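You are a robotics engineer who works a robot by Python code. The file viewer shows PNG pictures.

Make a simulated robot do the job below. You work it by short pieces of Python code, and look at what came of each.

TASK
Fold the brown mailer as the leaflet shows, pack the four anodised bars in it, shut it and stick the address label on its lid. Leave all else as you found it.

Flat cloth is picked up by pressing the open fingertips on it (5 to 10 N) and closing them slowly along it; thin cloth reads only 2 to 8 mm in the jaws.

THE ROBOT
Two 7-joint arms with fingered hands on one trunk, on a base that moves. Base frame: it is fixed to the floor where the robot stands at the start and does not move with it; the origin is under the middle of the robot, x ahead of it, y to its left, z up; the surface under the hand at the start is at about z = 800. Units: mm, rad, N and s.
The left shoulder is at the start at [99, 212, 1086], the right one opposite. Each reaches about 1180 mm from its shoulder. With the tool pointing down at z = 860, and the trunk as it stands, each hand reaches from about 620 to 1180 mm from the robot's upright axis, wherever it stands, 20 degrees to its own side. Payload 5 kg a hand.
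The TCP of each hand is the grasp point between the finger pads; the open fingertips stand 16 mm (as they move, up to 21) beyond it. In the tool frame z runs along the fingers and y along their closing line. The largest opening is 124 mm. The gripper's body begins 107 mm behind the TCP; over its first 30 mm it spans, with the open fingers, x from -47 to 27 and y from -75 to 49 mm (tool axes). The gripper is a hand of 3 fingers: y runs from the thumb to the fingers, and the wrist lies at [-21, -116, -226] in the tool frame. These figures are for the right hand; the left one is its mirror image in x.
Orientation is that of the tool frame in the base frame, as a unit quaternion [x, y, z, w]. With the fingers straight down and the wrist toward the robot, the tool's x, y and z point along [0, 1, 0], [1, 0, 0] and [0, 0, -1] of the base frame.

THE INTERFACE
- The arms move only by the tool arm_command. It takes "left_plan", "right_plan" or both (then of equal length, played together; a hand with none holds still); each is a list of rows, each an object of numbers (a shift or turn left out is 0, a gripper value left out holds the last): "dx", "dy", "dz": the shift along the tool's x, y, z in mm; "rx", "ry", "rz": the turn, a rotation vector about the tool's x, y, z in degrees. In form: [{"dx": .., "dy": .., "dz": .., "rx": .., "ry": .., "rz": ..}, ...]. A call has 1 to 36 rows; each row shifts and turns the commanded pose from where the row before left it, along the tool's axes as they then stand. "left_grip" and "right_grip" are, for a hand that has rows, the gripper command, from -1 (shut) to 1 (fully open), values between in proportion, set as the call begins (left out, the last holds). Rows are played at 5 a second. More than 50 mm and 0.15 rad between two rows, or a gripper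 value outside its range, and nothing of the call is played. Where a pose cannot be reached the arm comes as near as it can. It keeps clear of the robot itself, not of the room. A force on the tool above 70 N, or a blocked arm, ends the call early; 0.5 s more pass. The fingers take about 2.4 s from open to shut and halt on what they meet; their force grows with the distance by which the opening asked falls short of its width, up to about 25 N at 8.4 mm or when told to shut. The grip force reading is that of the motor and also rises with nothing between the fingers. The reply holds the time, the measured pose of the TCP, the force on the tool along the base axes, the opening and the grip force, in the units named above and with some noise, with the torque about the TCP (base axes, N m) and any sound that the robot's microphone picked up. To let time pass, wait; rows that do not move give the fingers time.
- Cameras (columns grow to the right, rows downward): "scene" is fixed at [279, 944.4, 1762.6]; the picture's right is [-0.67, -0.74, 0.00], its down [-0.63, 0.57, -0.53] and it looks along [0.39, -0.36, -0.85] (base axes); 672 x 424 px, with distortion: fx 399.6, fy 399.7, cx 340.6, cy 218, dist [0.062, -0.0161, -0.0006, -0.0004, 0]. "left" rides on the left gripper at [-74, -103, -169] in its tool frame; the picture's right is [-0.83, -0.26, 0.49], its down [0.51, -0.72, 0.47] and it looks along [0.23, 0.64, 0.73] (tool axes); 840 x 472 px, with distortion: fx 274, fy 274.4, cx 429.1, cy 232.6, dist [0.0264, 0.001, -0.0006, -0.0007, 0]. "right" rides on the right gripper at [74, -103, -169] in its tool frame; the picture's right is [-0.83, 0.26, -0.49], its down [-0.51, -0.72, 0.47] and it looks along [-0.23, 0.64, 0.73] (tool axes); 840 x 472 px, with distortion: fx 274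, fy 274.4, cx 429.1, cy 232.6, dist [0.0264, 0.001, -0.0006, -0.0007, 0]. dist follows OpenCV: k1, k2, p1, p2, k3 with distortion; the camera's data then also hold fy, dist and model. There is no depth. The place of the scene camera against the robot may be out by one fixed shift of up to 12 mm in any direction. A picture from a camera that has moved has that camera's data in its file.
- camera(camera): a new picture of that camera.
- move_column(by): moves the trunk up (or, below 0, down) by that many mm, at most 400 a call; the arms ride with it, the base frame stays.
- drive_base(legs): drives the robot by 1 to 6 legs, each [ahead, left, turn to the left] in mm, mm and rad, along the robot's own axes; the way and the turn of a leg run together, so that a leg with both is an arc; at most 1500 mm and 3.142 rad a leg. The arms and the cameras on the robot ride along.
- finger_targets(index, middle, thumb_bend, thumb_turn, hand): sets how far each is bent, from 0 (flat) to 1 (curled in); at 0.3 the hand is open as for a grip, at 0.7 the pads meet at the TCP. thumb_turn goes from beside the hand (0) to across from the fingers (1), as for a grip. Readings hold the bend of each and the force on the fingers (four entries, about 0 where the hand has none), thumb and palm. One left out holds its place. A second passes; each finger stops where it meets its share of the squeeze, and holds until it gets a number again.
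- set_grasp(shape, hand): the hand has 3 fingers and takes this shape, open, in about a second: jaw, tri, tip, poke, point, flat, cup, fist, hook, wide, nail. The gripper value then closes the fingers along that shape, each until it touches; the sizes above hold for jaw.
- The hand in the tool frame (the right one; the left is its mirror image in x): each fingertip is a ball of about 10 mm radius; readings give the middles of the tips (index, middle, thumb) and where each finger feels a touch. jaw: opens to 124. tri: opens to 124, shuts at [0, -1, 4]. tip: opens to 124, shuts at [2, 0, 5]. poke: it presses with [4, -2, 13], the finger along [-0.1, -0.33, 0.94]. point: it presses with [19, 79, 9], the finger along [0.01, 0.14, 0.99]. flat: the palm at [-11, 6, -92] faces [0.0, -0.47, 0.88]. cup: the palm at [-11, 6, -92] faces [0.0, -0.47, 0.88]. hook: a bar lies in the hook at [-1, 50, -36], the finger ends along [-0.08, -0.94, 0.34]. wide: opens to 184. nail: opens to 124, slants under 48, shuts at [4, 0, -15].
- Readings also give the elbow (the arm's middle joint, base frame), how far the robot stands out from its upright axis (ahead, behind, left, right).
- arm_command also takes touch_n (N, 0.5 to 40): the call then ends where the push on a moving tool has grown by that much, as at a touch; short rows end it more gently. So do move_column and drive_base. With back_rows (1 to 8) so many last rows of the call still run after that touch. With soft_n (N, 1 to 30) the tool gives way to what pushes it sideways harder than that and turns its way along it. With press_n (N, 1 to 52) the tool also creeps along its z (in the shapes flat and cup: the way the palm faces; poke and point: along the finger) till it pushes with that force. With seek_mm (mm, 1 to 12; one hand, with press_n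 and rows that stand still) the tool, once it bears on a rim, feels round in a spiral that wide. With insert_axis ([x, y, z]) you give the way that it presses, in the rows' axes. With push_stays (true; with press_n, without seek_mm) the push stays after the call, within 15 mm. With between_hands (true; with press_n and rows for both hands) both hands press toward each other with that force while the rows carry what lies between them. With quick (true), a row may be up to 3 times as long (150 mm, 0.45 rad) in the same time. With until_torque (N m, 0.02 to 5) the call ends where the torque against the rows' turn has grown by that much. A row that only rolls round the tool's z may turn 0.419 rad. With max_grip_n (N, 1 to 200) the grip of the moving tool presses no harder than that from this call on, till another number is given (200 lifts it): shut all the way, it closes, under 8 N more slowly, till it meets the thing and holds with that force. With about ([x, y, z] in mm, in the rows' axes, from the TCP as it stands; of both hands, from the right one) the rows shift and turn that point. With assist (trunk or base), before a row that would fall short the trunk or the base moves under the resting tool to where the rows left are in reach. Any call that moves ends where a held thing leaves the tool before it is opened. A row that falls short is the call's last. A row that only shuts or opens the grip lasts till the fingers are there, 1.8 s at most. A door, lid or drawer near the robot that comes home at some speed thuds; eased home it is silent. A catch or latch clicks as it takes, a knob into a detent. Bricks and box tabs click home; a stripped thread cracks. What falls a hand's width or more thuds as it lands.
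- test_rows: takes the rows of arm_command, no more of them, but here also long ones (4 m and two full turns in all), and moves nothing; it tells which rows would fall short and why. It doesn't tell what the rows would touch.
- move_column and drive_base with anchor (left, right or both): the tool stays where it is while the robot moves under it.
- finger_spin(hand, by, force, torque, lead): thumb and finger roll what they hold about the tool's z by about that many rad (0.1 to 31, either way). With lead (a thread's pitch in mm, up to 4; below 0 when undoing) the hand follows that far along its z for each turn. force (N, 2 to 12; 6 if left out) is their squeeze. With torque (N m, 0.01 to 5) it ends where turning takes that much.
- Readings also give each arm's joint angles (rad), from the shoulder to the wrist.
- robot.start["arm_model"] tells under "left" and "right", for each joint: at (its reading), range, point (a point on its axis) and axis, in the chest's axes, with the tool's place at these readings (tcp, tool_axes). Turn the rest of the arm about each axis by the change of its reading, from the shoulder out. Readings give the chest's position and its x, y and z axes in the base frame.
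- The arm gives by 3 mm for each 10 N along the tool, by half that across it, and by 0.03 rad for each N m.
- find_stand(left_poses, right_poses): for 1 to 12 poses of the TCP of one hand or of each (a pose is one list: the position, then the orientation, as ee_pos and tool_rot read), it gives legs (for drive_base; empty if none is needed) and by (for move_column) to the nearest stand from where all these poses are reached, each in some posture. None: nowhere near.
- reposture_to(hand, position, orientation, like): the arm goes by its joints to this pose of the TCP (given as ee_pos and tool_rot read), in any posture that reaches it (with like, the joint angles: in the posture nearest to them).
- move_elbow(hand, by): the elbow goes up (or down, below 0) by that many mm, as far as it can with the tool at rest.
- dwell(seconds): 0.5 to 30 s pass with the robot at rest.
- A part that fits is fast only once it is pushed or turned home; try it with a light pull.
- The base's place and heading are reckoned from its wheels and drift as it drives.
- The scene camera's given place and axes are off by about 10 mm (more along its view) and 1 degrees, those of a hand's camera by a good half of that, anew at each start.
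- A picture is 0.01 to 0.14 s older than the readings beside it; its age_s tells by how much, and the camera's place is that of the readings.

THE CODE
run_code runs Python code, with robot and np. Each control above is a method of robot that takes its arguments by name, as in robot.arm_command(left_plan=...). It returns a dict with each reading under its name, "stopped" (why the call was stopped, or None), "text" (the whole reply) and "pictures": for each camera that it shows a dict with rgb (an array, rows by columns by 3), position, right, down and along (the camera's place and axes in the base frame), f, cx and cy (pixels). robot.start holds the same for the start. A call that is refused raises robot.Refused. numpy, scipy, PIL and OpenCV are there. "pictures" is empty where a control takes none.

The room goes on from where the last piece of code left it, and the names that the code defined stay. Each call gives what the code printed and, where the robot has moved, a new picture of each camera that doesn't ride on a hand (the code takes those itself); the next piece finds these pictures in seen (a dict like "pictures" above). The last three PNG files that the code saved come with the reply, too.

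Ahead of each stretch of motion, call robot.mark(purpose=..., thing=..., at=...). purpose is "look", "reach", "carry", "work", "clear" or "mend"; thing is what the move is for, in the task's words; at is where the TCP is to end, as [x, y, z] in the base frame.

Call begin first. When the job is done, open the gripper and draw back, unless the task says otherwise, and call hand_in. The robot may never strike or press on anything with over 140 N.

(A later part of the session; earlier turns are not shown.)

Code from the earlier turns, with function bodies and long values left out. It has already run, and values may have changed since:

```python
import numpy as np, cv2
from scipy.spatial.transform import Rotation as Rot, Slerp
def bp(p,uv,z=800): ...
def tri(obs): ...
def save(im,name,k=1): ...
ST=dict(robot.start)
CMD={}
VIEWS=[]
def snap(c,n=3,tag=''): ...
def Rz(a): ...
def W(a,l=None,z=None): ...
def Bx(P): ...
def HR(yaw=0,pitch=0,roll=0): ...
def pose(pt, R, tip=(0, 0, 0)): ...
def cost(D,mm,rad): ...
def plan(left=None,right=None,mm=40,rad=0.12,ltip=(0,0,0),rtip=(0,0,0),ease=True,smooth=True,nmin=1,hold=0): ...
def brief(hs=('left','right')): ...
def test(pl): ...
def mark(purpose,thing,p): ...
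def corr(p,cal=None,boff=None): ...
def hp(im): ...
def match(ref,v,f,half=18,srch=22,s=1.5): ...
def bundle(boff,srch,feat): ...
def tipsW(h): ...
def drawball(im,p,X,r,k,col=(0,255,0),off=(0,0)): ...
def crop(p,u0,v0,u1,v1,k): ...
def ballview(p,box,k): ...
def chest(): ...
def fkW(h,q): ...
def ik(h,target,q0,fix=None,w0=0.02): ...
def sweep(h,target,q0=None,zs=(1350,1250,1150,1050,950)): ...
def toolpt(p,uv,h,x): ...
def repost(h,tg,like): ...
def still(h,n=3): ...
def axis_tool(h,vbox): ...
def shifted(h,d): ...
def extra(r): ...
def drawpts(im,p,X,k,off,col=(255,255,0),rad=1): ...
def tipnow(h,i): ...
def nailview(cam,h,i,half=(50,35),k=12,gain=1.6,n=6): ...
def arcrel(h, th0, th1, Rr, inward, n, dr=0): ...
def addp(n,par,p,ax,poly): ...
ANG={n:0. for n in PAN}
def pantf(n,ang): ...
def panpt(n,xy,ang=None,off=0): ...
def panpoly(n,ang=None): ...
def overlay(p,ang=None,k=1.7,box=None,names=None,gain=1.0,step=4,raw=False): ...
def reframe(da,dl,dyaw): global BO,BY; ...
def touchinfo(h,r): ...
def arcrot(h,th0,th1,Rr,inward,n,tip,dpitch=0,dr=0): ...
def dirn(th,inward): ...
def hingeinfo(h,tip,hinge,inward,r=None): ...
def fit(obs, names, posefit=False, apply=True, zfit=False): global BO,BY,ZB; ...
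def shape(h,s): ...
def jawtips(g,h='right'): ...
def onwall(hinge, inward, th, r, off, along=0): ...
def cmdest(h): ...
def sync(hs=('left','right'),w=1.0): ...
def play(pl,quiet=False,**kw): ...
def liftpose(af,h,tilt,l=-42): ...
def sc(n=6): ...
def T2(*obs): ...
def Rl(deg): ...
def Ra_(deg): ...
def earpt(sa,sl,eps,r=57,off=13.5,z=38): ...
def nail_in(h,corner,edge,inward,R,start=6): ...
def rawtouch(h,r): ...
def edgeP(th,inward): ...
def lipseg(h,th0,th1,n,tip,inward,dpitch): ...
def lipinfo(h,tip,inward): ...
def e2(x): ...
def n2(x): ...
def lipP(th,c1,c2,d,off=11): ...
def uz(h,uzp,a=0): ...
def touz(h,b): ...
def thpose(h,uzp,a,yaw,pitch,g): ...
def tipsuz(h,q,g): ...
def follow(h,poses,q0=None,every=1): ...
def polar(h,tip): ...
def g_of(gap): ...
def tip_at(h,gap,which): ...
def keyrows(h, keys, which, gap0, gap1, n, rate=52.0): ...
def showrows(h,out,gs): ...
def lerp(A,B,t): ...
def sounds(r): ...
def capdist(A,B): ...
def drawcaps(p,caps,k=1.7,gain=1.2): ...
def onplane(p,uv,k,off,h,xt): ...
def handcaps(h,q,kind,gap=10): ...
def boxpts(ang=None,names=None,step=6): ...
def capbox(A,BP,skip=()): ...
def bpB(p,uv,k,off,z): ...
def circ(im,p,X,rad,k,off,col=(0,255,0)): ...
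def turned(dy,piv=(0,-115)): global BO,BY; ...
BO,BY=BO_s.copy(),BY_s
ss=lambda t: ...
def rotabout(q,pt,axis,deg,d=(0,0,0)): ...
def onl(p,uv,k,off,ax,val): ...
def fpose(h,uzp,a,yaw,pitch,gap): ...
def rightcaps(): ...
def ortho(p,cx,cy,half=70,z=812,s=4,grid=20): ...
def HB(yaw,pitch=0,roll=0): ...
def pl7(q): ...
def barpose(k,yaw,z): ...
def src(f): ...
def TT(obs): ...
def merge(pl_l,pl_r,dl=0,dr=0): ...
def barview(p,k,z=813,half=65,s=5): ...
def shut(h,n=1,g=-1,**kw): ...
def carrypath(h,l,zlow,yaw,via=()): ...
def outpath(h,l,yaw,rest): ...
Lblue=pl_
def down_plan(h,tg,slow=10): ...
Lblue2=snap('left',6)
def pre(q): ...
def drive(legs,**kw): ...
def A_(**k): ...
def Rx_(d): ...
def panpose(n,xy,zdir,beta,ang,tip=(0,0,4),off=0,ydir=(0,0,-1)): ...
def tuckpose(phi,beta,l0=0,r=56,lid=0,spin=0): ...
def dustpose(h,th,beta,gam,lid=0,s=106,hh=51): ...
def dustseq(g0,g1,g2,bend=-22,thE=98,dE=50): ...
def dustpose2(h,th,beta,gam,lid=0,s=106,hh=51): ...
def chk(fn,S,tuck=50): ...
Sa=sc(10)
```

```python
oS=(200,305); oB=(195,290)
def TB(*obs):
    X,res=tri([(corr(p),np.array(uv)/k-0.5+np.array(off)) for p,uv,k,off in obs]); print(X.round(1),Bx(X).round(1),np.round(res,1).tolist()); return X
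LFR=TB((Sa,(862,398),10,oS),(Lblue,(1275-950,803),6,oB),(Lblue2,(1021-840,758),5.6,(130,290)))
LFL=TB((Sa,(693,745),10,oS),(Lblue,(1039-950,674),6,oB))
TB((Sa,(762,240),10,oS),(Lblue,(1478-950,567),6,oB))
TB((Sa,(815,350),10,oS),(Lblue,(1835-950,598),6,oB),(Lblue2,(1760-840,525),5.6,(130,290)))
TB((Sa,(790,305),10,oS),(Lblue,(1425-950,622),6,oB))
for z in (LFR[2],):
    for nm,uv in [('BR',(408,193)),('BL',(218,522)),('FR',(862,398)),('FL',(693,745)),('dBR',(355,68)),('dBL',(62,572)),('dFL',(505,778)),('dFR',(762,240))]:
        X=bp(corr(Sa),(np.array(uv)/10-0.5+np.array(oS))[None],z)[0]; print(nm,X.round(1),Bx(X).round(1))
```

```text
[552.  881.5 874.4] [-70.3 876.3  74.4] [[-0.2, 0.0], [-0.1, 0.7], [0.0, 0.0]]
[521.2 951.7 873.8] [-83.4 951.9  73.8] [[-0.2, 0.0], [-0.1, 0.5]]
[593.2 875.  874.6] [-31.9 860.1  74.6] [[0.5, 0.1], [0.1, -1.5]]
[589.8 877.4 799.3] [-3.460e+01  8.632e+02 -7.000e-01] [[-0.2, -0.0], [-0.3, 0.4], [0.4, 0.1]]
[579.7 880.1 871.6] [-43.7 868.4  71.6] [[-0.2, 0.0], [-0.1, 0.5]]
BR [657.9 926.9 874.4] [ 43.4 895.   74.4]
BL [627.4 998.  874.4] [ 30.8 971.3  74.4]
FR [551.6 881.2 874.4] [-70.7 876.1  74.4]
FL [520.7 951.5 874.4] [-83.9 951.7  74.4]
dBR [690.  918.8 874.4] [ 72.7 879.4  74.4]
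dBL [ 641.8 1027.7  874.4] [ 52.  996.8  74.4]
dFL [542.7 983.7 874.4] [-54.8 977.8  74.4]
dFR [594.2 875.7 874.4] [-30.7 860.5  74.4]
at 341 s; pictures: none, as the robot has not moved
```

```python
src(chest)
LAB=dict(front=np.array([536.3,916.5,874.2]),yaw=23.3,L=115.3,Wd=77)
import contextlib
@contextlib.contextmanager
def stand(a,l,yaw,dz=0):
    old=(ST['chest position'],ST['chest axes']); bx,by,bh=ST['robot x, y, heading']
    nb=W(a,l,0); nh=BY+np.radians(yaw); M=Rz(nh-bh)
    cp=np.array(old[0])-np.array([bx,by,0]); ST['chest position']=(M@cp+np.array([nb[0],nb[1],dz])).tolist(); ST['chest axes']=(np.array(old[1])@M.T).tolist()
    try: yield
    finally: ST['chest position'],ST['chest axes']=old
def chain(h,wps,q0,start=None,mm=60,rad=0.25,show=True,label=''):
    q=np.array(q0); out=[]; prev=start or wps[0]; worst=9; we=0
    for i,t in enumerate(wps):
        n=max(1,int(np.ceil(max(np.linalg.norm(t[0]-prev[0])/mm,Rot.from_matrix(t[1]@prev[1].T).magnitude()/rad))))
        for k in range(1,n+1):
            q,e,m,pts=ik(h,lerp(prev,t,k/n),q,None,3.0); worst=min(worst,m); we=max(we,e)
        prev=t
        if show: print(f'   {h[0]}{i}',q.round(2),f'e{e:.1f} m{m:.2f} elb',Bx(pts[3]).round(),'wr',Bx(pts[5]).round())
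    print(f'  {label} {h} worst margin {worst:.2f} err {we:.1f}')
    return q
DS=dustseq(45,45,66,-30,97,46)
qL0=[1.55,0.61,-1.18,1.75,1.58,-1.21,-0.75]; qR0=[1.6,0.9,-1.3,1.9,1.9,-1.1,-0.75]
def closepose(dp,l=-20,yaw=10): return pose((-20,l,185-(dp-45)*2.6),HR(yaw,32-(dp-45)))
for st in [(-700,0,0),(-740,0,0)]:
    print(st)
    with stand(*st):
        dl=[dustpose('left',*s) for s in DS]; dr=[dustpose('right',*s) for s in DS]
        chain('left',[pose((0,32,32),HR(-90)),pose((0,60,140),HR(-90)),pose((-20,250,200),HR(-30,0,-20)),dl[0],dl[3],dl[6],dl[-1]],qL0)
        chain('right',[pose((0,-26,32),HR(90)),pose((0,-26,150),HR(80)),tuckpose(0,0,-10),tuckpose(45,5,-10),tuckpose(90,-22,-10),pose((-10,-200,220),HR(0,30,20)),dr[0],dr[3],dr[6],dr[-1],pose((-110,-150,200),HR(-10,45,20)),closepose(45),closepose(68)],qR0)
```

```text
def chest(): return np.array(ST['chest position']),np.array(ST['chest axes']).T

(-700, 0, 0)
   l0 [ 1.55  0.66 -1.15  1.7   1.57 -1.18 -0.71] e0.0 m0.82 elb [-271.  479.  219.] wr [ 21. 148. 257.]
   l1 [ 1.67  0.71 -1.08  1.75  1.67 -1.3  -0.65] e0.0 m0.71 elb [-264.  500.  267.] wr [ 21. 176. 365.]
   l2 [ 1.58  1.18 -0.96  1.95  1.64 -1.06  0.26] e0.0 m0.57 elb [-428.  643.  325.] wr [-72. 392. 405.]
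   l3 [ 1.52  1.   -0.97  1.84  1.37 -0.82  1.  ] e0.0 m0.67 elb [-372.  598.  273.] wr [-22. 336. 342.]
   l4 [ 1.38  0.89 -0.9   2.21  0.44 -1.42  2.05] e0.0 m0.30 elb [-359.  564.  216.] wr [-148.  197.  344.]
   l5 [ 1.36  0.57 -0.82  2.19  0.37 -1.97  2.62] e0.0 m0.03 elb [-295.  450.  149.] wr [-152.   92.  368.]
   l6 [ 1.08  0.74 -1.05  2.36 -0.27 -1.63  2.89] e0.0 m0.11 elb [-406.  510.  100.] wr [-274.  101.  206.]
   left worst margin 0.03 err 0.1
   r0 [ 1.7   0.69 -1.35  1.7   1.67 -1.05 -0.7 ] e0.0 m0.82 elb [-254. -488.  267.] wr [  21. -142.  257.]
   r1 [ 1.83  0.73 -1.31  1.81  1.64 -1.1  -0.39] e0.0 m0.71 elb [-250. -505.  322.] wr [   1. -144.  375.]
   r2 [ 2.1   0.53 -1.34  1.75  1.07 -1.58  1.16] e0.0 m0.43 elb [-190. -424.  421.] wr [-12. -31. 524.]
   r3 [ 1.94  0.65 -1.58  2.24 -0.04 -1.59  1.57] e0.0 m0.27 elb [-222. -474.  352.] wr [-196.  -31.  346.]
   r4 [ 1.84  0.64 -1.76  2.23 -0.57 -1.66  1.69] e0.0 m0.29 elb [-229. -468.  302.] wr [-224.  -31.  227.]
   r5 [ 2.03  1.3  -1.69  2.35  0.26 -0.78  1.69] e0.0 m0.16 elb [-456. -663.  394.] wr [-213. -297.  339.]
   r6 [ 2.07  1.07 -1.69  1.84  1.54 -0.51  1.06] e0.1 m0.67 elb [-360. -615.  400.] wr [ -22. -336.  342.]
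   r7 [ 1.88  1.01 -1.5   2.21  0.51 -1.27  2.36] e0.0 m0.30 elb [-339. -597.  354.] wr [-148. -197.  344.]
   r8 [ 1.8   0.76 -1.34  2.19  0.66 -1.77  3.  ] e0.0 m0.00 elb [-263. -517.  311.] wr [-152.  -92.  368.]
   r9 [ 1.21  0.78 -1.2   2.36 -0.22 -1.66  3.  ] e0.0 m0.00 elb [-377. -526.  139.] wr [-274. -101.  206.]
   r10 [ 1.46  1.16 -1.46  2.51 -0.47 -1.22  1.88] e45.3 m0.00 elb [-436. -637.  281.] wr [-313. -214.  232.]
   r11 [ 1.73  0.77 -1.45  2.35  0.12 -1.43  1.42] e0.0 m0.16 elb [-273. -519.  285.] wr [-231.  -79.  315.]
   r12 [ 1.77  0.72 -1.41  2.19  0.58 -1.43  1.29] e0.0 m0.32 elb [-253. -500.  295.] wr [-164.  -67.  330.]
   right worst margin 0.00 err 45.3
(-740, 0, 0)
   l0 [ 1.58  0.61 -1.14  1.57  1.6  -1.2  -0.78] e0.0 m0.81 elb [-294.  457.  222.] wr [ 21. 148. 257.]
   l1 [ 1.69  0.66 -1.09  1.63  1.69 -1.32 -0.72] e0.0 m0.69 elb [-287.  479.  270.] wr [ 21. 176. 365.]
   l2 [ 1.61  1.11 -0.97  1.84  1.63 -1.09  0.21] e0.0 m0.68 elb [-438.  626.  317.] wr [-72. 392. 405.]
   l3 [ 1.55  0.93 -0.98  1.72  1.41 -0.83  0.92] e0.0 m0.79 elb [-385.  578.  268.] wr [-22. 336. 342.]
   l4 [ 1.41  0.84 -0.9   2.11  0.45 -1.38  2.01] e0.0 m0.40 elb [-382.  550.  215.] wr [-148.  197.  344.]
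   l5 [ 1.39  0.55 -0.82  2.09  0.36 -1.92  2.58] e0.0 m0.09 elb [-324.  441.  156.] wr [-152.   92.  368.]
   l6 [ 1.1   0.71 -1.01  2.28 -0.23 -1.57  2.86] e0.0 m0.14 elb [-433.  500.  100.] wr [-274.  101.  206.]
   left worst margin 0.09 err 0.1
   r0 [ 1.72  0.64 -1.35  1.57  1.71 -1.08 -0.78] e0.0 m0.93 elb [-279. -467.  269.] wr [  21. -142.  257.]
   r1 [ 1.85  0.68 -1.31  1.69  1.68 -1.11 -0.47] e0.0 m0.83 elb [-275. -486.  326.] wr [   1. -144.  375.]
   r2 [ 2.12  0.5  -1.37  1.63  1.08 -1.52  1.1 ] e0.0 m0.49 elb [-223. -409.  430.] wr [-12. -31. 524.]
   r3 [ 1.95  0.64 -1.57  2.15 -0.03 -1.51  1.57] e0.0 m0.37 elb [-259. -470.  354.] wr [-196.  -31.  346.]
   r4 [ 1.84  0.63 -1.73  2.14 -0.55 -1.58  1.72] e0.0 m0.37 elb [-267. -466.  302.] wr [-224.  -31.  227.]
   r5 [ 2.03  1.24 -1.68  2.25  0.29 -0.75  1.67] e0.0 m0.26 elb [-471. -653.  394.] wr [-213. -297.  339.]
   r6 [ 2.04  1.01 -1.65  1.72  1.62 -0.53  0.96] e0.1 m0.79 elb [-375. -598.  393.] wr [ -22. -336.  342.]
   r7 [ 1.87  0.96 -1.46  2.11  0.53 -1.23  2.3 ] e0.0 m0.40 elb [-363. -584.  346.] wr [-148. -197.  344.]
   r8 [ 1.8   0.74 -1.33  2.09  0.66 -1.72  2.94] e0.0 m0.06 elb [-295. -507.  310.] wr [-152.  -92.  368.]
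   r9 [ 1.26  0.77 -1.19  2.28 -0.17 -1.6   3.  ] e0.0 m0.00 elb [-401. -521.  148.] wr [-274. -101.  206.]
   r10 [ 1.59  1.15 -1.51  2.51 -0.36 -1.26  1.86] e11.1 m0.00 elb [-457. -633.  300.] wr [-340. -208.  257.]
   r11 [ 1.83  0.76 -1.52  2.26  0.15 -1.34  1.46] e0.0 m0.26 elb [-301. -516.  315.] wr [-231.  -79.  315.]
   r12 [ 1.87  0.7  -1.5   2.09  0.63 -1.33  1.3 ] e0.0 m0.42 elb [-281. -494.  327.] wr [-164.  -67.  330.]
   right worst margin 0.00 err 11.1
at 341 s; pictures: none, as the robot has not moved
```

```python
def dustseq(g0,g1,g2,b0=22,bend=-22,thE=97,dE=46):
    S=[(0,b0*0.5,g0,0),(5,b0,g0,0)]+[(t,np.interp(t,[5,25,thE],[b0,b0*0.85,bend]),np.interp(t,[0,thE],[g0,g1]),0) for t in (20,40,60,80,thE)]
    S+=[(thE,bend,np.interp(d,[0,dE],[g1,g2]),d) for d in np.linspace(0,dE,5)[1:]]
    return S
for cfg in [(40,40,58,22,-22),(55,50,58,22,-22)]:
    DS=dustseq(*cfg); print(cfg); chk(dustpose2,DS[6::2],50)
    with stand(-700,0,0):
        dl=[dustpose2('left',*s) for s in DS]; dr=[dustpose2('right',*s) for s in DS]
        chain('left',[pose((0,32,32),HR(-90)),pose((0,60,140),HR(-90)),pose((0,250,200),HR(-120,0,20)),dl[0],dl[1],dl[3],dl[6],dl[-1]],qL0)
        chain('right',[pose((0,-26,32),HR(90)),pose((0,-60,140),HR(90)),pose((0,-250,200),HR(120,0,-20)),dr[0],dr[1],dr[3],dr[6],dr[-1],pose((-110,-150,180),HR(60,30,30)),closepose(45),closepose(68)],qR0)
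```

```text
(40, 40, 58, 22, -22)
   97 -22 40 0 tcp [  33. -102.  194.] wrist [ -97. -279.  324.] lid (30.8, (11, 'lid')) walls (93.8, (13, 'brR')) hands (109.6, (9, 9))
   97 -22 49 23.0 tcp [  -6. -102.  167.] wrist [-163. -282.  258.] lid (24.5, (9, 'tuck')) walls (67.8, (13, 'brR')) hands (111.7, (9, 9))
   97 -22 58 46.0 tcp [ -32. -103.  127.] wrist [-204. -285.  174.] lid (12.7, (9, 'tuck')) walls (28.8, (13, 'brR')) hands (114.0, (9, 9))
   l0 [ 1.55  0.66 -1.15  1.7   1.57 -1.18 -0.71] e0.0 m0.82 elb [-271.  479.  219.] wr [ 21. 148. 257.]
   l1 [ 1.67  0.71 -1.08  1.75  1.67 -1.3  -0.65] e0.0 m0.71 elb [-264.  500.  267.] wr [ 21. 176. 365.]
   l2 [ 1.6   0.99 -0.88  1.73  1.96 -1.48 -1.53] e0.0 m0.52 elb [-357.  595.  294.] wr [  8. 379. 419.]
   l3 [ 1.64  0.62 -0.83  1.21  2.09 -1.9  -2.61] e0.0 m0.11 elb [-245.  467.  256.] wr [165. 334. 360.]
   l4 [ 1.55  0.74 -0.78  1.47  2.   -1.62 -2.48] e0.0 m0.39 elb [-290.  515.  239.] wr [ 97. 342. 369.]
   l5 [ 1.43  0.87 -0.75  1.77  1.9  -1.24 -1.97] e0.0 m0.74 elb [-344.  560.  230.] wr [  6. 328. 368.]
   l6 [ 1.23  0.92 -0.7   2.06  1.44 -0.71 -1.15] e0.0 m0.45 elb [-397.  577.  193.] wr [-96. 279. 323.]
   l7 [ 1.03  1.11 -0.94  2.2   1.24 -0.02 -1.5 ] e0.1 m0.32 elb [-483.  626.  210.] wr [-204.  284.  174.]
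   left worst margin 0.11 err 0.1
   r0 [ 1.7   0.69 -1.35  1.7   1.67 -1.05 -0.7 ] e0.0 m0.82 elb [-254. -488.  267.] wr [  21. -142.  257.]
   r1 [ 1.81  0.76 -1.28  1.75  1.77 -1.17 -0.67] e0.0 m0.76 elb [-260. -515.  316.] wr [  21. -176.  365.]
   r2 [ 1.75  1.04 -1.09  1.73  2.04 -1.39 -1.57] e0.0 m0.62 elb [-361. -609.  334.] wr [   9. -379.  419.]
   r3 [ 1.72  0.67 -1.01  1.22  2.19 -1.82 -2.66] e0.0 m0.19 elb [-245. -485.  286.] wr [ 165. -334.  360.]
   r4 [ 1.65  0.8  -0.96  1.47  2.11 -1.52 -2.52] e0.0 m0.48 elb [-291. -535.  277.] wr [  97. -342.  369.]
   r5 [ 1.58  0.95 -0.97  1.77  2.01 -1.12 -2.01] e0.0 m0.74 elb [-345. -582.  278.] wr [   6. -328.  368.]
   r6 [ 1.45  1.03 -0.98  2.06  1.51 -0.54 -1.12] e0.1 m0.45 elb [-389. -606.  261.] wr [ -96. -279.  324.]
   r7 [ 1.04  1.11 -0.94  2.2   1.11 -0.02 -1.37] e0.0 m0.32 elb [-482. -627.  211.] wr [-203. -284.  175.]
   r8 [ 1.3   1.16 -0.9   1.97  2.4  -0.84 -0.75] e0.0 m0.47 elb [-453. -640.  272.] wr [ -93. -382.  282.]
   r9 [ 1.21  0.58 -0.87  2.35  0.02 -1.46  0.94] e0.0 m0.16 elb [-339. -453.  104.] wr [-231.  -79.  315.]
   r10 [ 1.27  0.52 -0.84  2.19  0.38 -1.66  0.86] e0.0 m0.32 elb [-309. -425.  112.] wr [-164.  -67.  330.]
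   right worst margin 0.14 err 0.1
(55, 50, 58, 22, -22)
   97 -22 50 0 tcp [  33. -102.  194.] wrist [ -73. -282.  341.] lid (23.2, (9, 'tuck')) walls (93.4, (13, 'brR')) hands (112.0, (9, 9))
   97 -22 54 23.0 tcp [  -6. -103.  167.] wrist [-154. -283.  269.] lid (18.0, (9, 'tuck')) walls (67.5, (13, 'brR')) hands (113.0, (9, 9))
   97 -22 58 46.0 tcp [ -32. -103.  127.] wrist [-204. -285.  174.] lid (12.7, (9, 'tuck')) walls (28.8, (13, 'brR')) hands (114.0, (9, 9))
   l0 [ 1.55  0.66 -1.15  1.7   1.57 -1.18 -0.71] e0.0 m0.82 elb [-271.  479.  219.] wr [ 21. 148. 257.]
   l1 [ 1.67  0.71 -1.08  1.75  1.67 -1.3  -0.65] e0.0 m0.71 elb [-264.  500.  267.] wr [ 21. 176. 365.]
   l2 [ 1.6   0.99 -0.88  1.73  1.96 -1.48 -1.53] e0.0 m0.52 elb [-357.  595.  294.] wr [  8. 379. 419.]
   l3 [ 1.74  0.59 -0.94  1.24  1.96 -1.95 -2.5 ] e0.0 m0.05 elb [-225.  455.  288.] wr [167. 283. 399.]
   l4 [ 1.67  0.7  -0.9   1.48  1.87 -1.72 -2.35] e0.0 m0.29 elb [-262.  500.  274.] wr [103. 289. 410.]
   l5 [ 1.57  0.81 -0.85  1.7   1.85 -1.42 -1.81] e0.0 m0.59 elb [-304.  539.  257.] wr [ 36. 294. 401.]
   l6 [ 1.33  0.92 -0.76  2.    1.56 -0.79 -1.07] e0.0 m0.51 elb [-378.  576.  214.] wr [-72. 282. 340.]
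   l7 [ 1.04  1.11 -0.94  2.2   1.24 -0.02 -1.5 ] e0.1 m0.32 elb [-483.  626.  210.] wr [-204.  284.  174.]
   left worst margin 0.05 err 0.1
   r0 [ 1.7   0.69 -1.35  1.7   1.67 -1.05 -0.7 ] e0.0 m0.82 elb [-254. -488.  267.] wr [  21. -142.  257.]
   r1 [ 1.81  0.76 -1.28  1.75  1.77 -1.17 -0.67] e0.0 m0.76 elb [-260. -515.  316.] wr [  21. -176.  365.]
   r2 [ 1.75  1.04 -1.09  1.73  2.04 -1.39 -1.57] e0.0 m0.62 elb [-361. -609.  334.] wr [   9. -379.  419.]
   r3 [ 1.82  0.64 -1.11  1.24  2.06 -1.88 -2.53] e0.0 m0.13 elb [-226. -470.  318.] wr [ 167. -283.  399.]
   r4 [ 1.77  0.76 -1.07  1.48  1.97 -1.63 -2.38] e0.0 m0.38 elb [-263. -517.  310.] wr [ 104. -289.  410.]
   r5 [ 1.7   0.87 -1.05  1.7   1.95 -1.31 -1.85] e0.0 m0.70 elb [-306. -558.  301.] wr [  36. -294.  401.]
   r6 [ 1.53  1.01 -1.03  2.    1.65 -0.63 -1.07] e0.0 m0.51 elb [-372. -601.  277.] wr [ -72. -282.  341.]
   r7 [ 1.04  1.11 -0.94  2.2   1.09 -0.02 -1.35] e0.0 m0.32 elb [-482. -627.  212.] wr [-203. -284.  175.]
   r8 [ 1.31  1.17 -0.91  1.97  2.4  -0.84 -0.76] e0.0 m0.46 elb [-452. -641.  274.] wr [ -93. -382.  282.]
   r9 [ 1.21  0.59 -0.88  2.35  0.02 -1.46  0.94] e0.0 m0.16 elb [-338. -454.  106.] wr [-231.  -79.  315.]
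   r10 [ 1.27  0.52 -0.84  2.19  0.38 -1.65  0.87] e0.0 m0.32 elb [-308. -426.  114.] wr [-164.  -67.  330.]
   right worst margin 0.13 err 0.1
at 341 s; pictures: none, as the robot has not moved
```

```python
def legto(a,l,yaw):
    bx,by,bh=ST['robot x, y, heading']; nb=W(a,l,0); t=BY+np.radians(yaw)-bh
    d=Rz(-(bh+t/2))@np.array([nb[0]-bx,nb[1]-by,0])/np.sinc(t/2/np.pi)
    return [float(d[0]),float(d[1]),float(t)]
def ride(q,leg,f=1.0):
    bx,by,bh=ST['robot x, y, heading']; t=leg[2]*f; b=np.array([bx,by,0])
    d=Rz(bh+t/2)@np.array([leg[0],leg[1],0])*f*np.sinc(t/2/np.pi)
    return (b+d+Rz(t)@(q[0]-b),Rz(t)@q[1])
leg=legto(-700,0,0); print(np.round(leg,3))
Lup=[shifted('left',(0,0,35)),pose((290,385,125),HR(-35))]; Rup=[shifted('right',(0,0,35)),pose((300,-215,120),HR(97))]
P=plan(left=Lup,right=Rup,mm=35)
BP=boxpts()
for f in (0,.25,.5,.75,1):
    ql,qr=ride(Lup[-1],leg,f),ride(Rup[-1],leg,f)
    print(Bx(ql[0]).round(),capbox(handcaps('left',ql,'jaw',26),BP),Bx(qr[0]).round(),capbox(handcaps('right',qr,'jaw',26),BP))
follow('left',P['left'],every=9)
# leaflet right edge
for nm,uv in [('bot',(583,387)),('top',(457,223))]:
    print(nm,[Bx(bp(corr(Sa),(np.array(uv)/2-0.5)[None],z)[0]).round().tolist() for z in (800,950,1000,1050)])
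```

```text
[-2.01022e+02  4.49340e+01 -1.45000e-01]
[290. 385. 125.] (214.6, (4, 'dfL')) [ 300. -215.  120.] (184.7, (0, 'dfR'))
[253. 361. 125.] (188.3, (4, 'dfL')) [ 242. -239.  120.] (131.0, (0, 'dfR'))
[216. 338. 125.] (168.7, (4, 'dfL')) [ 182. -261.  120.] (82.0, (6, 'dfR'))
[177. 317. 125.] (139.6, (0, 'dfL')) [ 122. -281.  120.] (52.3, (6, 'dfR'))
[138. 297. 125.] (98.9, (0, 'dfL')) [  61. -298.  120.] (49.4, (9, 'dfR'))
   0 [ 1.56  0.77 -1.08  1.48  1.03 -1.01  0.27] err 0.0 margin 0.99 elbow [-173.  545.  240.] wrist [238. 382. 258.]
   5 [ 1.61  0.91 -0.98  1.53  1.44 -1.13 -0.28] err 0.0 margin 0.88 elbow [-213.  588.  281.] wrist [207. 469. 350.]
bot [[202.0, 505.0, 0.0], [124.0, 581.0, 150.0], [99.0, 606.0, 200.0], [73.0, 631.0, 250.0]]
top [[585.0, 347.0, 0.0], [448.0, 447.0, 150.0], [403.0, 480.0, 200.0], [357.0, 514.0, 250.0]]
at 341 s; pictures: none, as the robot has not moved
```

```python
mark('carry','black and yellow anodised bars',ride(Lup[-1],leg)[0])
r=play(P)
if not r['stopped'] and ST['left_finger_gap']>20 and ST['right_finger_gap']>20:
    r=drive([leg])
    print(Bx(np.array([*ST['robot x, y, heading'][:2],800])), np.degrees(ST['robot x, y, heading'][2]-BY))
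    pl_=snap('left',4); pr_=snap('right',4); Sa=sc(6)
    save(np.vstack([overlay(pl_,k=1.5,step=8),overlay(pr_,k=1.5,step=8)]),'h.png')
    save(overlay(Sa,k=6,box=(340,0,500,200),step=6),'s.png')
```

```text
>> left_touch: [[-7.3, 13.1, 5.5], [15.1, 12.5, 4.3], [-0.2, -17.0, 5.1]] | right_touch: [[9.0, 13.8, 4.6], [-15.9, 13.7, 5.3], [0.6, -16.6, 4.2]]
L t=342.4 tcp[292.3 384.1 125.3] err[ 2.3 -0.9  0.3] 0.2deg F[ 0.3  0.8 -1.3] gap 25.2 ff[7.7, 4.9, 0.0, 0.0, 12.4, 0.0]
   tips[[305.3, 365.7, 120.3], [318.7, 385.7, 120.2], [271.4, 397.7, 122.3]] q[1.618, 0.911, -0.991, 1.524, 1.443, -1.124, -0.278] elb[-213.  587.  280.]
R t=342.4 tcp[ 299.2 -214.4  121.2] err[-0.8  0.6  1.2] 0.2deg F[-0.7  0.2 -0.8] gap 24.6 ff[8.1, 4.5, 0.1, 0.1, 12.1, 0.2]
   tips[[287.5, -195.0, 116.0], [311.3, -191.3, 115.9], [302.1, -238.4, 117.9]] q[1.95, 0.977, -1.496, 1.466, 2.089, -1.236, -1.178] elb[ -39. -556.  370.]
  >> left_touch: [[-7.8, 12.9, 4.6], [16.2, 13.1, 4.9], [0.3, -16.9, 4.9]] | right_touch: [[9.2, 14.3, 4.7], [-15.1, 14.0, 5.3], [-0.5, -15.6, 4.4]]
base [147.4, -123.3, 0.238] [211.0, -106.5, 1217.4]
L t=344.7 tcp[139.3 297.6 123.1] err[ 0.   0.1 -0.3] 0.0deg F[ 0.1  0.4 -0.9] gap 25.2 ff[7.7, 4.9, 0.0, 0.0, 12.4, 0.0]
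   tips[[149.5, 277.5, 118.1], [165.7, 295.4, 118.0], [120.6, 314.1, 120.1]] q[1.618, 0.909, -0.991, 1.522, 1.443, -1.124, -0.276] elb[-330.  572.  283.]
R t=344.7 tcp[  61.8 -297.6  120.1] err[0. 0. 0.] 0.0deg F[0.3 0.2 0. ] gap 24.6 ff[8.3, 4.2, 0.0, 0.1, 12.2, 0.0]
   tips[[53.0, -276.7, 114.9], [77.1, -276.5, 114.8], [61.0, -321.8, 116.8]] q[1.948, 0.977, -1.496, 1.464, 2.089, -1.237, -1.18] elb[-324. -587.  365.]
[-703.78647717   -2.3359542     0.        ] -0.2225536683850807
at 345 s; pictures: scene, h.png, s.png
```

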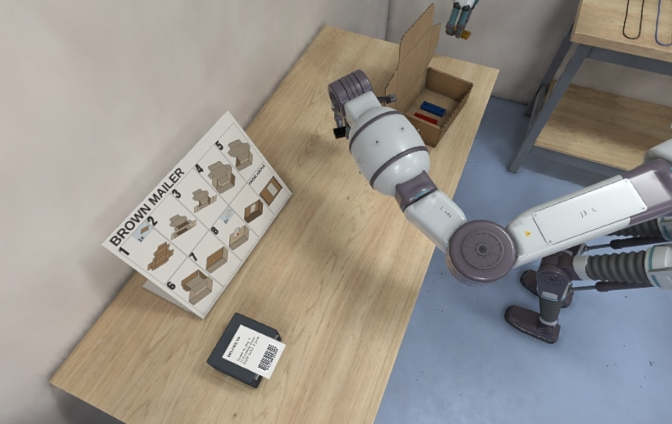

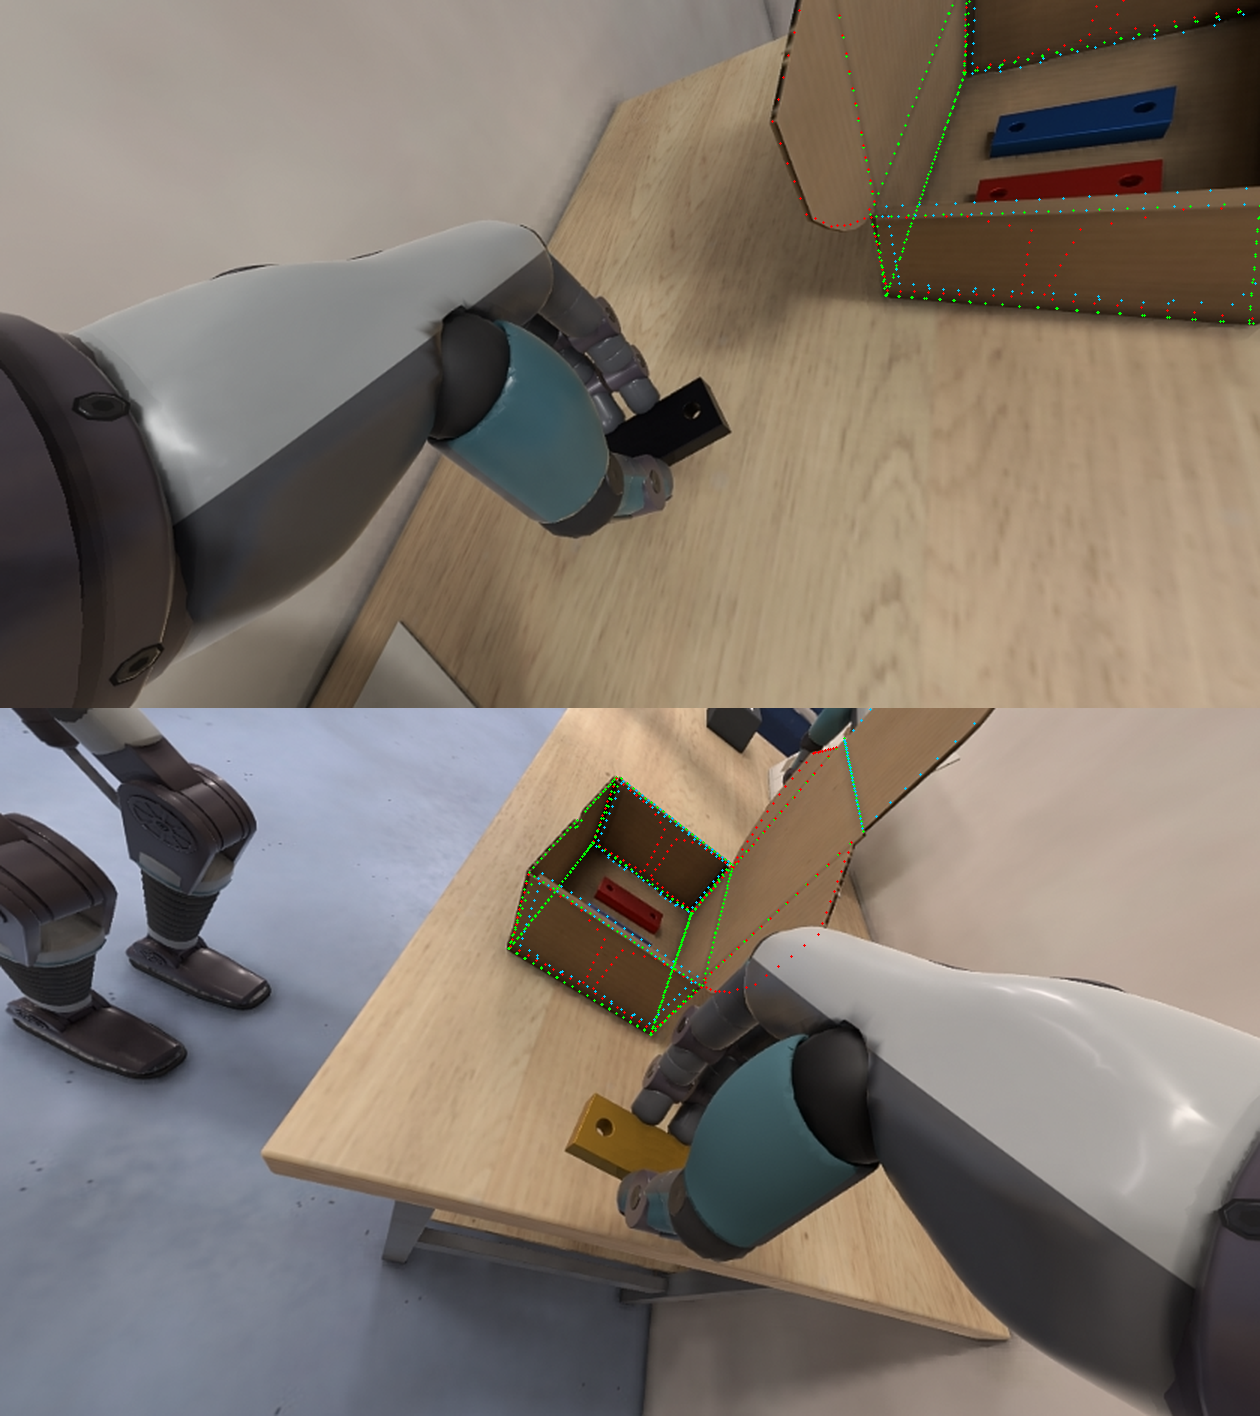

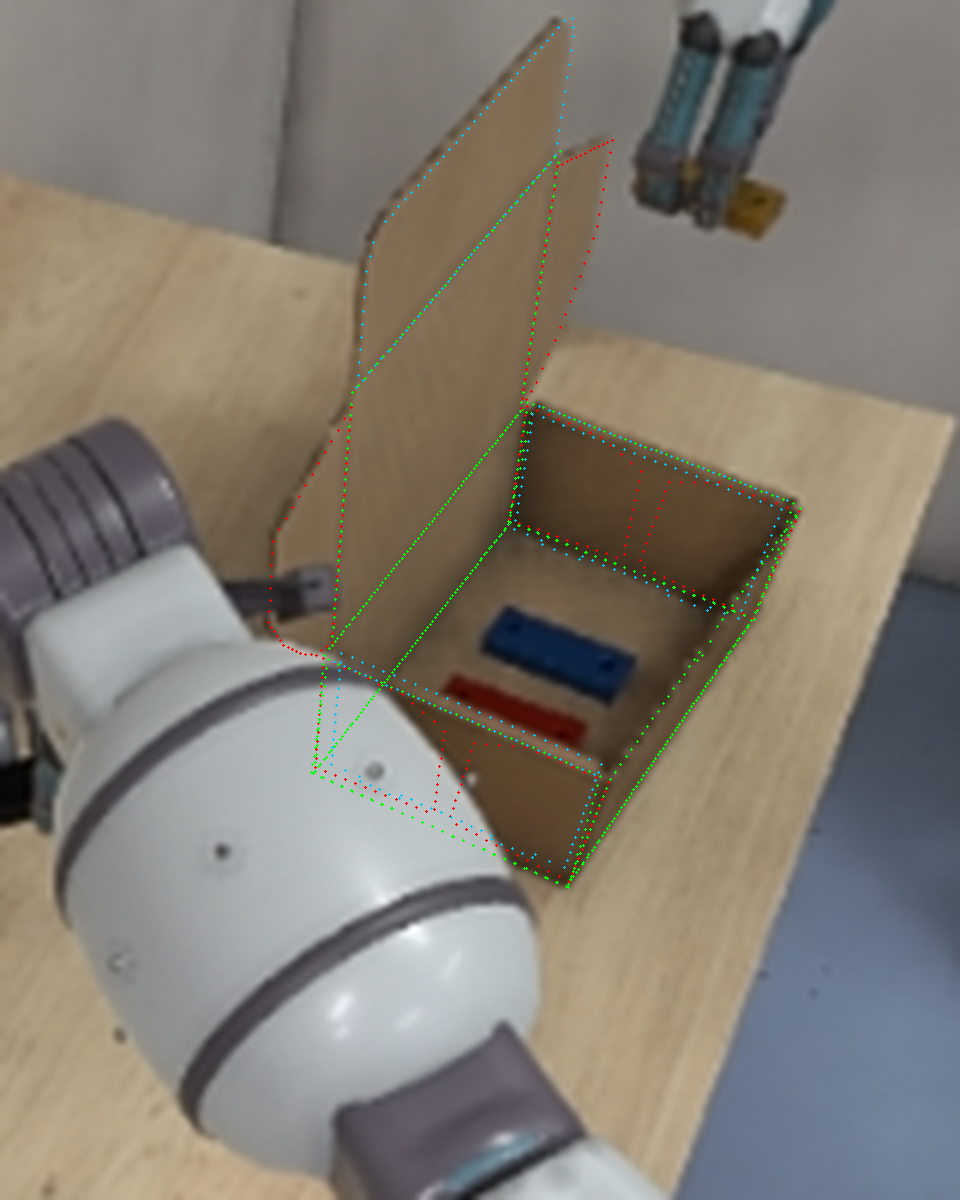

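```python
for uv in [(1017,127),(1145,107),(998,193),(1131,181)]: print(bpB(pl_,uv,1.5,(0,0),14.5))
Lw=[pose((30,270,135),HR(-68)),pose((-5,150,135),HR(-88)),pose((0,55,128),HR(-90)),pose((0,32,95),HR(-90)),pose((0,32,41),HR(-90))]
P=plan(left=Lw,mm=38); print([capbox(handcaps('left',q,'jaw',26),BP)[0] for q in P['left']])
tg=pose((0,32,31.3),HR(-90)); P['left']+=[lerp(P['left'][-1],tg,0.6),tg,tg]
mark('carry','black anodised bar',tg[0])
r=play(P)
pl_=snap('left',2); save(pl_['rgb'],'l.png',1.6)
```

```text
[ 29.7 -25.6  14.5]
[-28.6 -27.4  14.5]
[29.2 36.7 14.5]
[-29.2  33.5  14.5]
[90.5, 73.1, 60.5, 43.6, 26.8, 30.1, 45.0, 37.9, 38.9, 34.2, 42.0, 33.4, 28.5, 17.9]
  >> left_touch: [[-7.8, 13.0, 4.7], [16.4, 13.1, 4.4], [0.1, -16.4, 5.4]] | right_touch: [[8.9, 14.1, 5.1], [-15.3, 13.6, 4.8], [-0.1, -16.5, 4.8]]
L t=348.2 tcp[-1.7 30.7 34.1] err[-1.7 -1.3  2.8] 0.2deg F[0.2 0.3 1.1] gap 25.2 ff[7.7, 4.9, 0.0, 0.0, 12.8, 0.0]
   tips[[-9.3, 10.5, 29.1], [14.6, 10.5, 30.0], [-2.6, 55.6, 31.0]] q[1.527, 0.648, -1.11, 1.696, 1.552, -1.204, -0.705] elb[-274.  474.  210.]
at 348 s; pictures: scene, l.png
```

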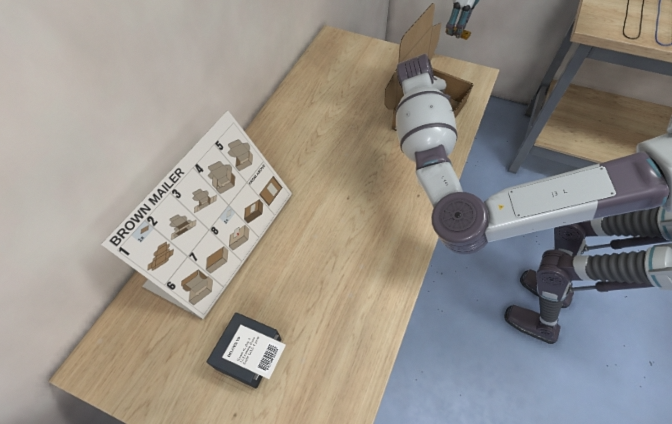

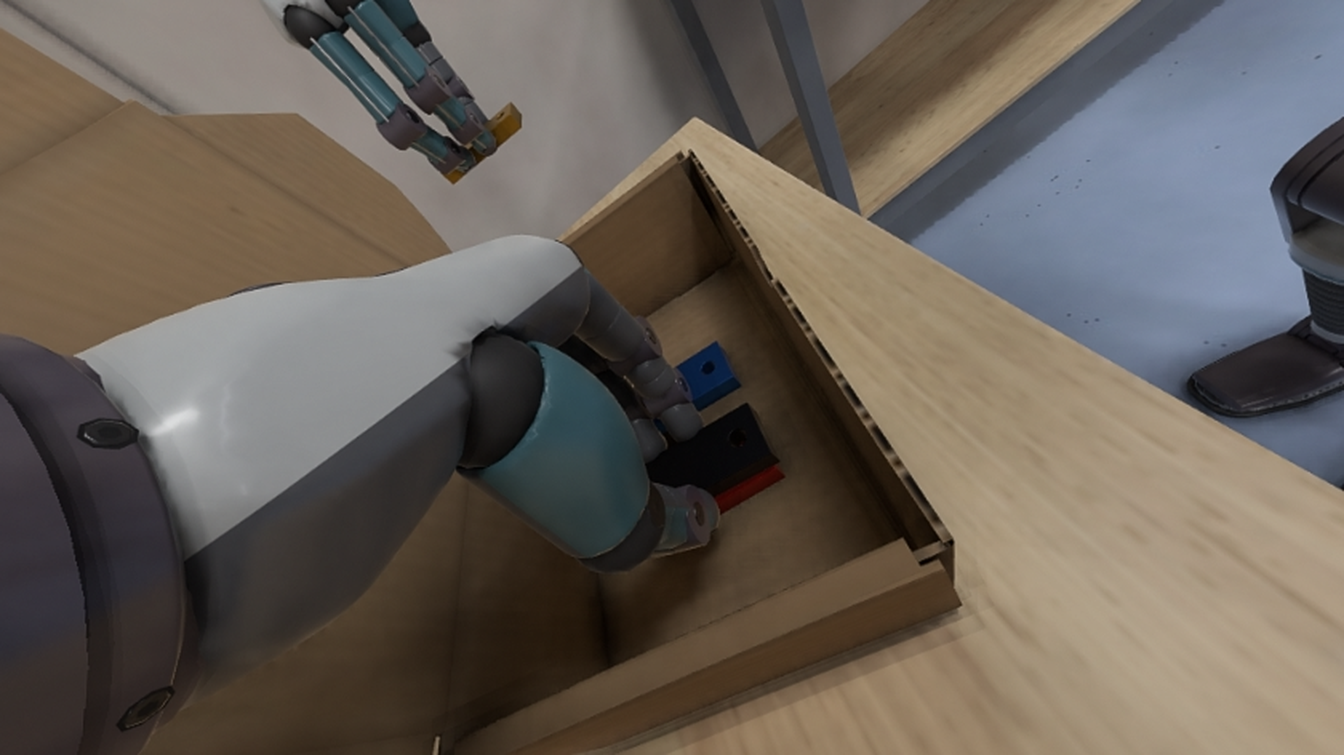

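```python
mark('clear','black anodised bar',CMD['left'][0])
r=shut('left',1,g_of(44))
def back(q,d): return (q[0]-q[1][:,2]*d,q[1])
G0=42
preL=back(dustpose2('left',0,20,G0),70)
Lw=[pose((0,31,85),HR(-90)),pose((-8,65,128),HR(-90)),pose((-25,190,160),HR(-105,5,5)),lerp(pose((10,255,215),HR(-120,10,10)),preL,0.35),preL]
pll=plan(left=Lw,mm=40,rad=0.13)
Rw=[pose((0,-250,135),HR(90)),pose((-3,-150,135),HR(90)),pose((0,-50,128),HR(90)),pose((0,-25,95),HR(90)),pose((0,-25,42),HR(90))]
pr=plan(right=Rw,mm=36); tg=pose((0,-25,32),HR(90)); pr['right']+=[lerp(pr['right'][-1],tg,0.6),tg,tg]
P=merge(pll,pr,dr=3)
print(Bx(preL[0]).round(),len(P['left']))
for ql,qr in zip(P['left'],P['right']):
    A,B=handcaps('left',ql,'jaw',44),handcaps('right',qr,'jaw',26)
    print(Bx(ql[0]).round(),capbox(A,BP),Bx(qr[0]).round(),capbox(B,BP),capdist(A,B)[0])
follow('left',pll['left'],every=3); follow('right',pr['right'],every=4); test(P)
```

```text
>> left_mean force: [0.07, 0.01, 0.93] | right_mean force: [0.18, 0.21, -0.7] | right_touch: [[8.4, 13.6, 5.5], [-14.7, 13.6, 4.6], [-0.7, -15.6, 5.2]]
L t=349.5 tcp[-1.6 30.8 31.6] err[-0.7 -0.5 -0.9] 0.1deg F[-1.1 -0.9 -0.2] gap 42.8 ff[0.1, 0.0, 0.0, 0.0, 0.0, 0.0]
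   tips[[-9.8, -0.5, 26.8], [15.3, -1.4, 26.5], [-1.3, 64.0, 28.2]] q[1.527, 0.648, -1.11, 1.696, 1.55, -1.204, -0.705] elb[-275.  478.  209.]
  no touch left
[ 63. 210. 236.] 19
[-0. 31. 50.] (21.3, (12, 'brL')) [  62. -298.  120.] (49.0, (9, 'dfR')) 206.5
[-0. 31. 82.] (30.6, (13, 'brL')) [  62. -298.  120.] (49.0, (9, 'dfR')) 198.8
[ -4.  49. 116.] (28.9, (13, 'brL')) [  62. -298.  120.] (49.0, (9, 'dfR')) 213.7
[-11.  82. 135.] (36.6, (13, 'brL')) [  48. -292.  123.] (46.2, (9, 'dfR')) 239.7
[-19. 120. 144.] (51.0, (8, 'brL')) [  26. -279.  129.] (47.2, (9, 'dfR')) 262.3
[-25. 158. 151.] (55.4, (11, 'sideL')) [   3. -256.  135.] (56.2, (9, 'dfR')) 276.8
[-24. 193. 162.] (77.1, (11, 'brL')) [  -5. -225.  135.] (61.1, (10, 'dfR')) 282.3
[-16. 209. 174.] (87.7, (11, 'dfL')) [  -5. -192.  135.] (58.7, (11, 'brR')) 271.1
[ -5. 223. 190.] (81.1, (11, 'dfL')) [  -3. -159.  135.] (39.9, (11, 'brR')) 259.7
[  9. 233. 205.] (74.5, (11, 'dfL')) [  -3. -126.  135.] (36.4, (11, 'brR')) 242.3
[ 21. 239. 217.] (70.9, (11, 'dfL')) [ -1. -93. 133.] (35.1, (13, 'brR')) 221.7
[ 30. 239. 223.] (69.0, (11, 'dfL')) [ -0. -60. 130.] (38.5, (13, 'brR')) 194.6
[ 37. 237. 227.] (67.3, (11, 'dfL')) [  0. -33. 114.] (42.2, (3, 'tuck')) 172.6
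[ 44. 234. 231.] (64.0, (13, 'dfL')) [  0. -25.  83.] (29.0, (3, 'tuck')) 170.7
[ 51. 230. 233.] (58.4, (13, 'dfL')) [  0. -25.  57.] (26.6, (3, 'tuck')) 177.8
[ 57. 223. 235.] (52.1, (13, 'dfL')) [  0. -25.  42.] (24.5, (12, 'brR')) 180.7
[ 61. 215. 236.] (46.5, (13, 'dfL')) [  0. -25.  36.] (22.1, (12, 'brR')) 178.9
[ 63. 210. 236.] (43.1, (13, 'dfL')) [  0. -25.  32.] (20.9, (12, 'brR')) 177.3
[ 63. 210. 236.] (43.1, (13, 'dfL')) [  0. -25.  32.] (20.9, (12, 'brR')) 177.3
   0 [ 1.55  0.65 -1.1   1.71  1.56 -1.22 -0.69] err 0.0 margin 0.79 elbow [-270.  476.  217.] wrist [ 21. 147. 276.]
   3 [ 1.61  0.74 -1.03  1.78  1.68 -1.32 -0.71] err 0.0 margin 0.69 elbow [-282.  515.  255.] wrist [ 12. 200. 359.]
   6 [ 1.55  0.91 -0.91  1.75  1.92 -1.44 -1.14] err 0.0 margin 0.57 elbow [-338.  572.  267.] wrist [ 12. 324. 377.]
   9 [ 1.58  0.88 -0.82  1.6   2.04 -1.62 -1.58] err 0.0 margin 0.39 elbow [-326.  565.  274.] wrist [ 52. 378. 409.]
   12 [ 1.61  0.82 -0.77  1.48  2.08 -1.75 -1.97] err 0.0 margin 0.26 elbow [-304.  545.  273.] wrist [ 84. 393. 423.]
   15 [ 1.6   0.77 -0.73  1.43  2.06 -1.81 -2.35] err 0.0 margin 0.20 elbow [-292.  529.  264.] wrist [ 99. 391. 422.]
   17 [ 1.59  0.75 -0.72  1.42  2.05 -1.83 -2.51] err 0.0 margin 0.18 elbow [-285.  520.  259.] wrist [105. 383. 419.]
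   0 [ 1.95  1.   -1.5   1.51  2.08 -1.22 -1.16] err 0.0 margin 0.78 elbow [-334. -593.  372.] wrist [  68. -408.  349.]
   4 [ 1.97  0.98 -1.52  1.75  2.   -1.11 -0.93] err 0.0 margin 0.77 elbow [-326. -588.  377.] wrist [  17. -308.  360.]
   8 [ 1.99  0.78 -1.56  1.75  1.9  -1.01 -0.72] err 0.0 margin 0.76 elbow [-256. -521.  375.] wrist [  21. -176.  355.]
   12 [ 1.9   0.7  -1.61  1.7   1.82 -0.91 -0.73] err 0.0 margin 0.81 elbow [-240. -492.  335.] wrist [  21. -141.  267.]
   15 [ 1.89  0.7  -1.61  1.69  1.82 -0.9  -0.74] err 0.0 margin 0.82 elbow [-240. -491.  330.] wrist [  21. -141.  257.]
test: every row is in reach
left fingertips at the last pose, as now bent (base frame): [[815.0, 254.0, 1022.0], [819.0, 238.0, 1039.0], [871.0, 280.0, 1040.0]]
right fingertips at the last pose, as now bent (base frame): [[821.0, 41.0, 828.0], [844.0, 47.0, 828.0], [841.0, 0.0, 830.0]]
at 350 s; pictures: scene
```

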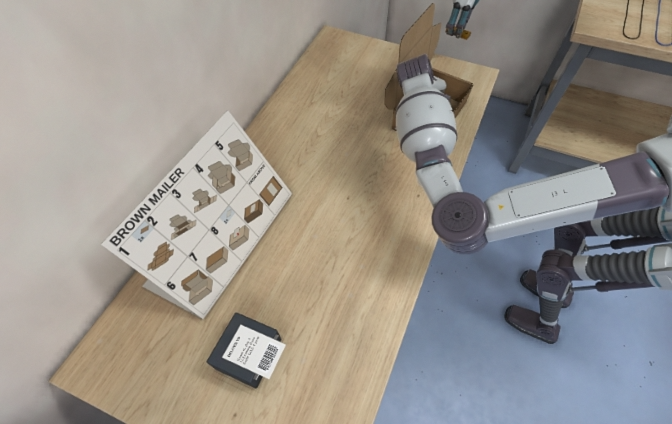

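```python
mark('carry','yellow anodised bar',tg[0])
r=play(P)
pl_=snap('left',3); pr_=snap('right',3); save(np.vstack([overlay(pl_,k=1.5,step=8),overlay(pr_,k=1.5,step=8)]),'h.png')
```

```text
>> right_touch: [[8.1, 14.1, 4.9], [-15.1, 13.4, 6.0], [0.1, -17.9, 4.8]]
L t=353.5 tcp[ 62.9 210.2 234.7] err[-0.5  0.  -1.6] 0.3deg F[-0.2  0.6 -0.1] gap 42.9 ff[0.0, 0.1, 0.0, 0.1, 0.0, 0.0]
   tips[[34.4, 204.5, 219.8], [34.5, 187.2, 238.1], [95.6, 215.9, 238.8]] q[1.606, 0.749, -0.731, 1.412, 2.054, -1.829, -2.513] elb[-285.  523.  260.]
R t=353.5 tcp[ -1.1 -25.5  33.8] err[-1.1 -0.5  1.8] 0.2deg F[ 0.7 -1.1  1.8] gap 24.3 ff[8.5, 4.3, 0.0, 0.0, 13.1, 0.0]
   tips[[-8.9, -5.7, 28.5], [15.2, -4.9, 28.6], [-1.0, -49.2, 29.5]] q[1.888, 0.7, -1.609, 1.696, 1.819, -0.901, -0.733] elb[-240. -491.  332.]
at 354 s; pictures: scene, h.png
```

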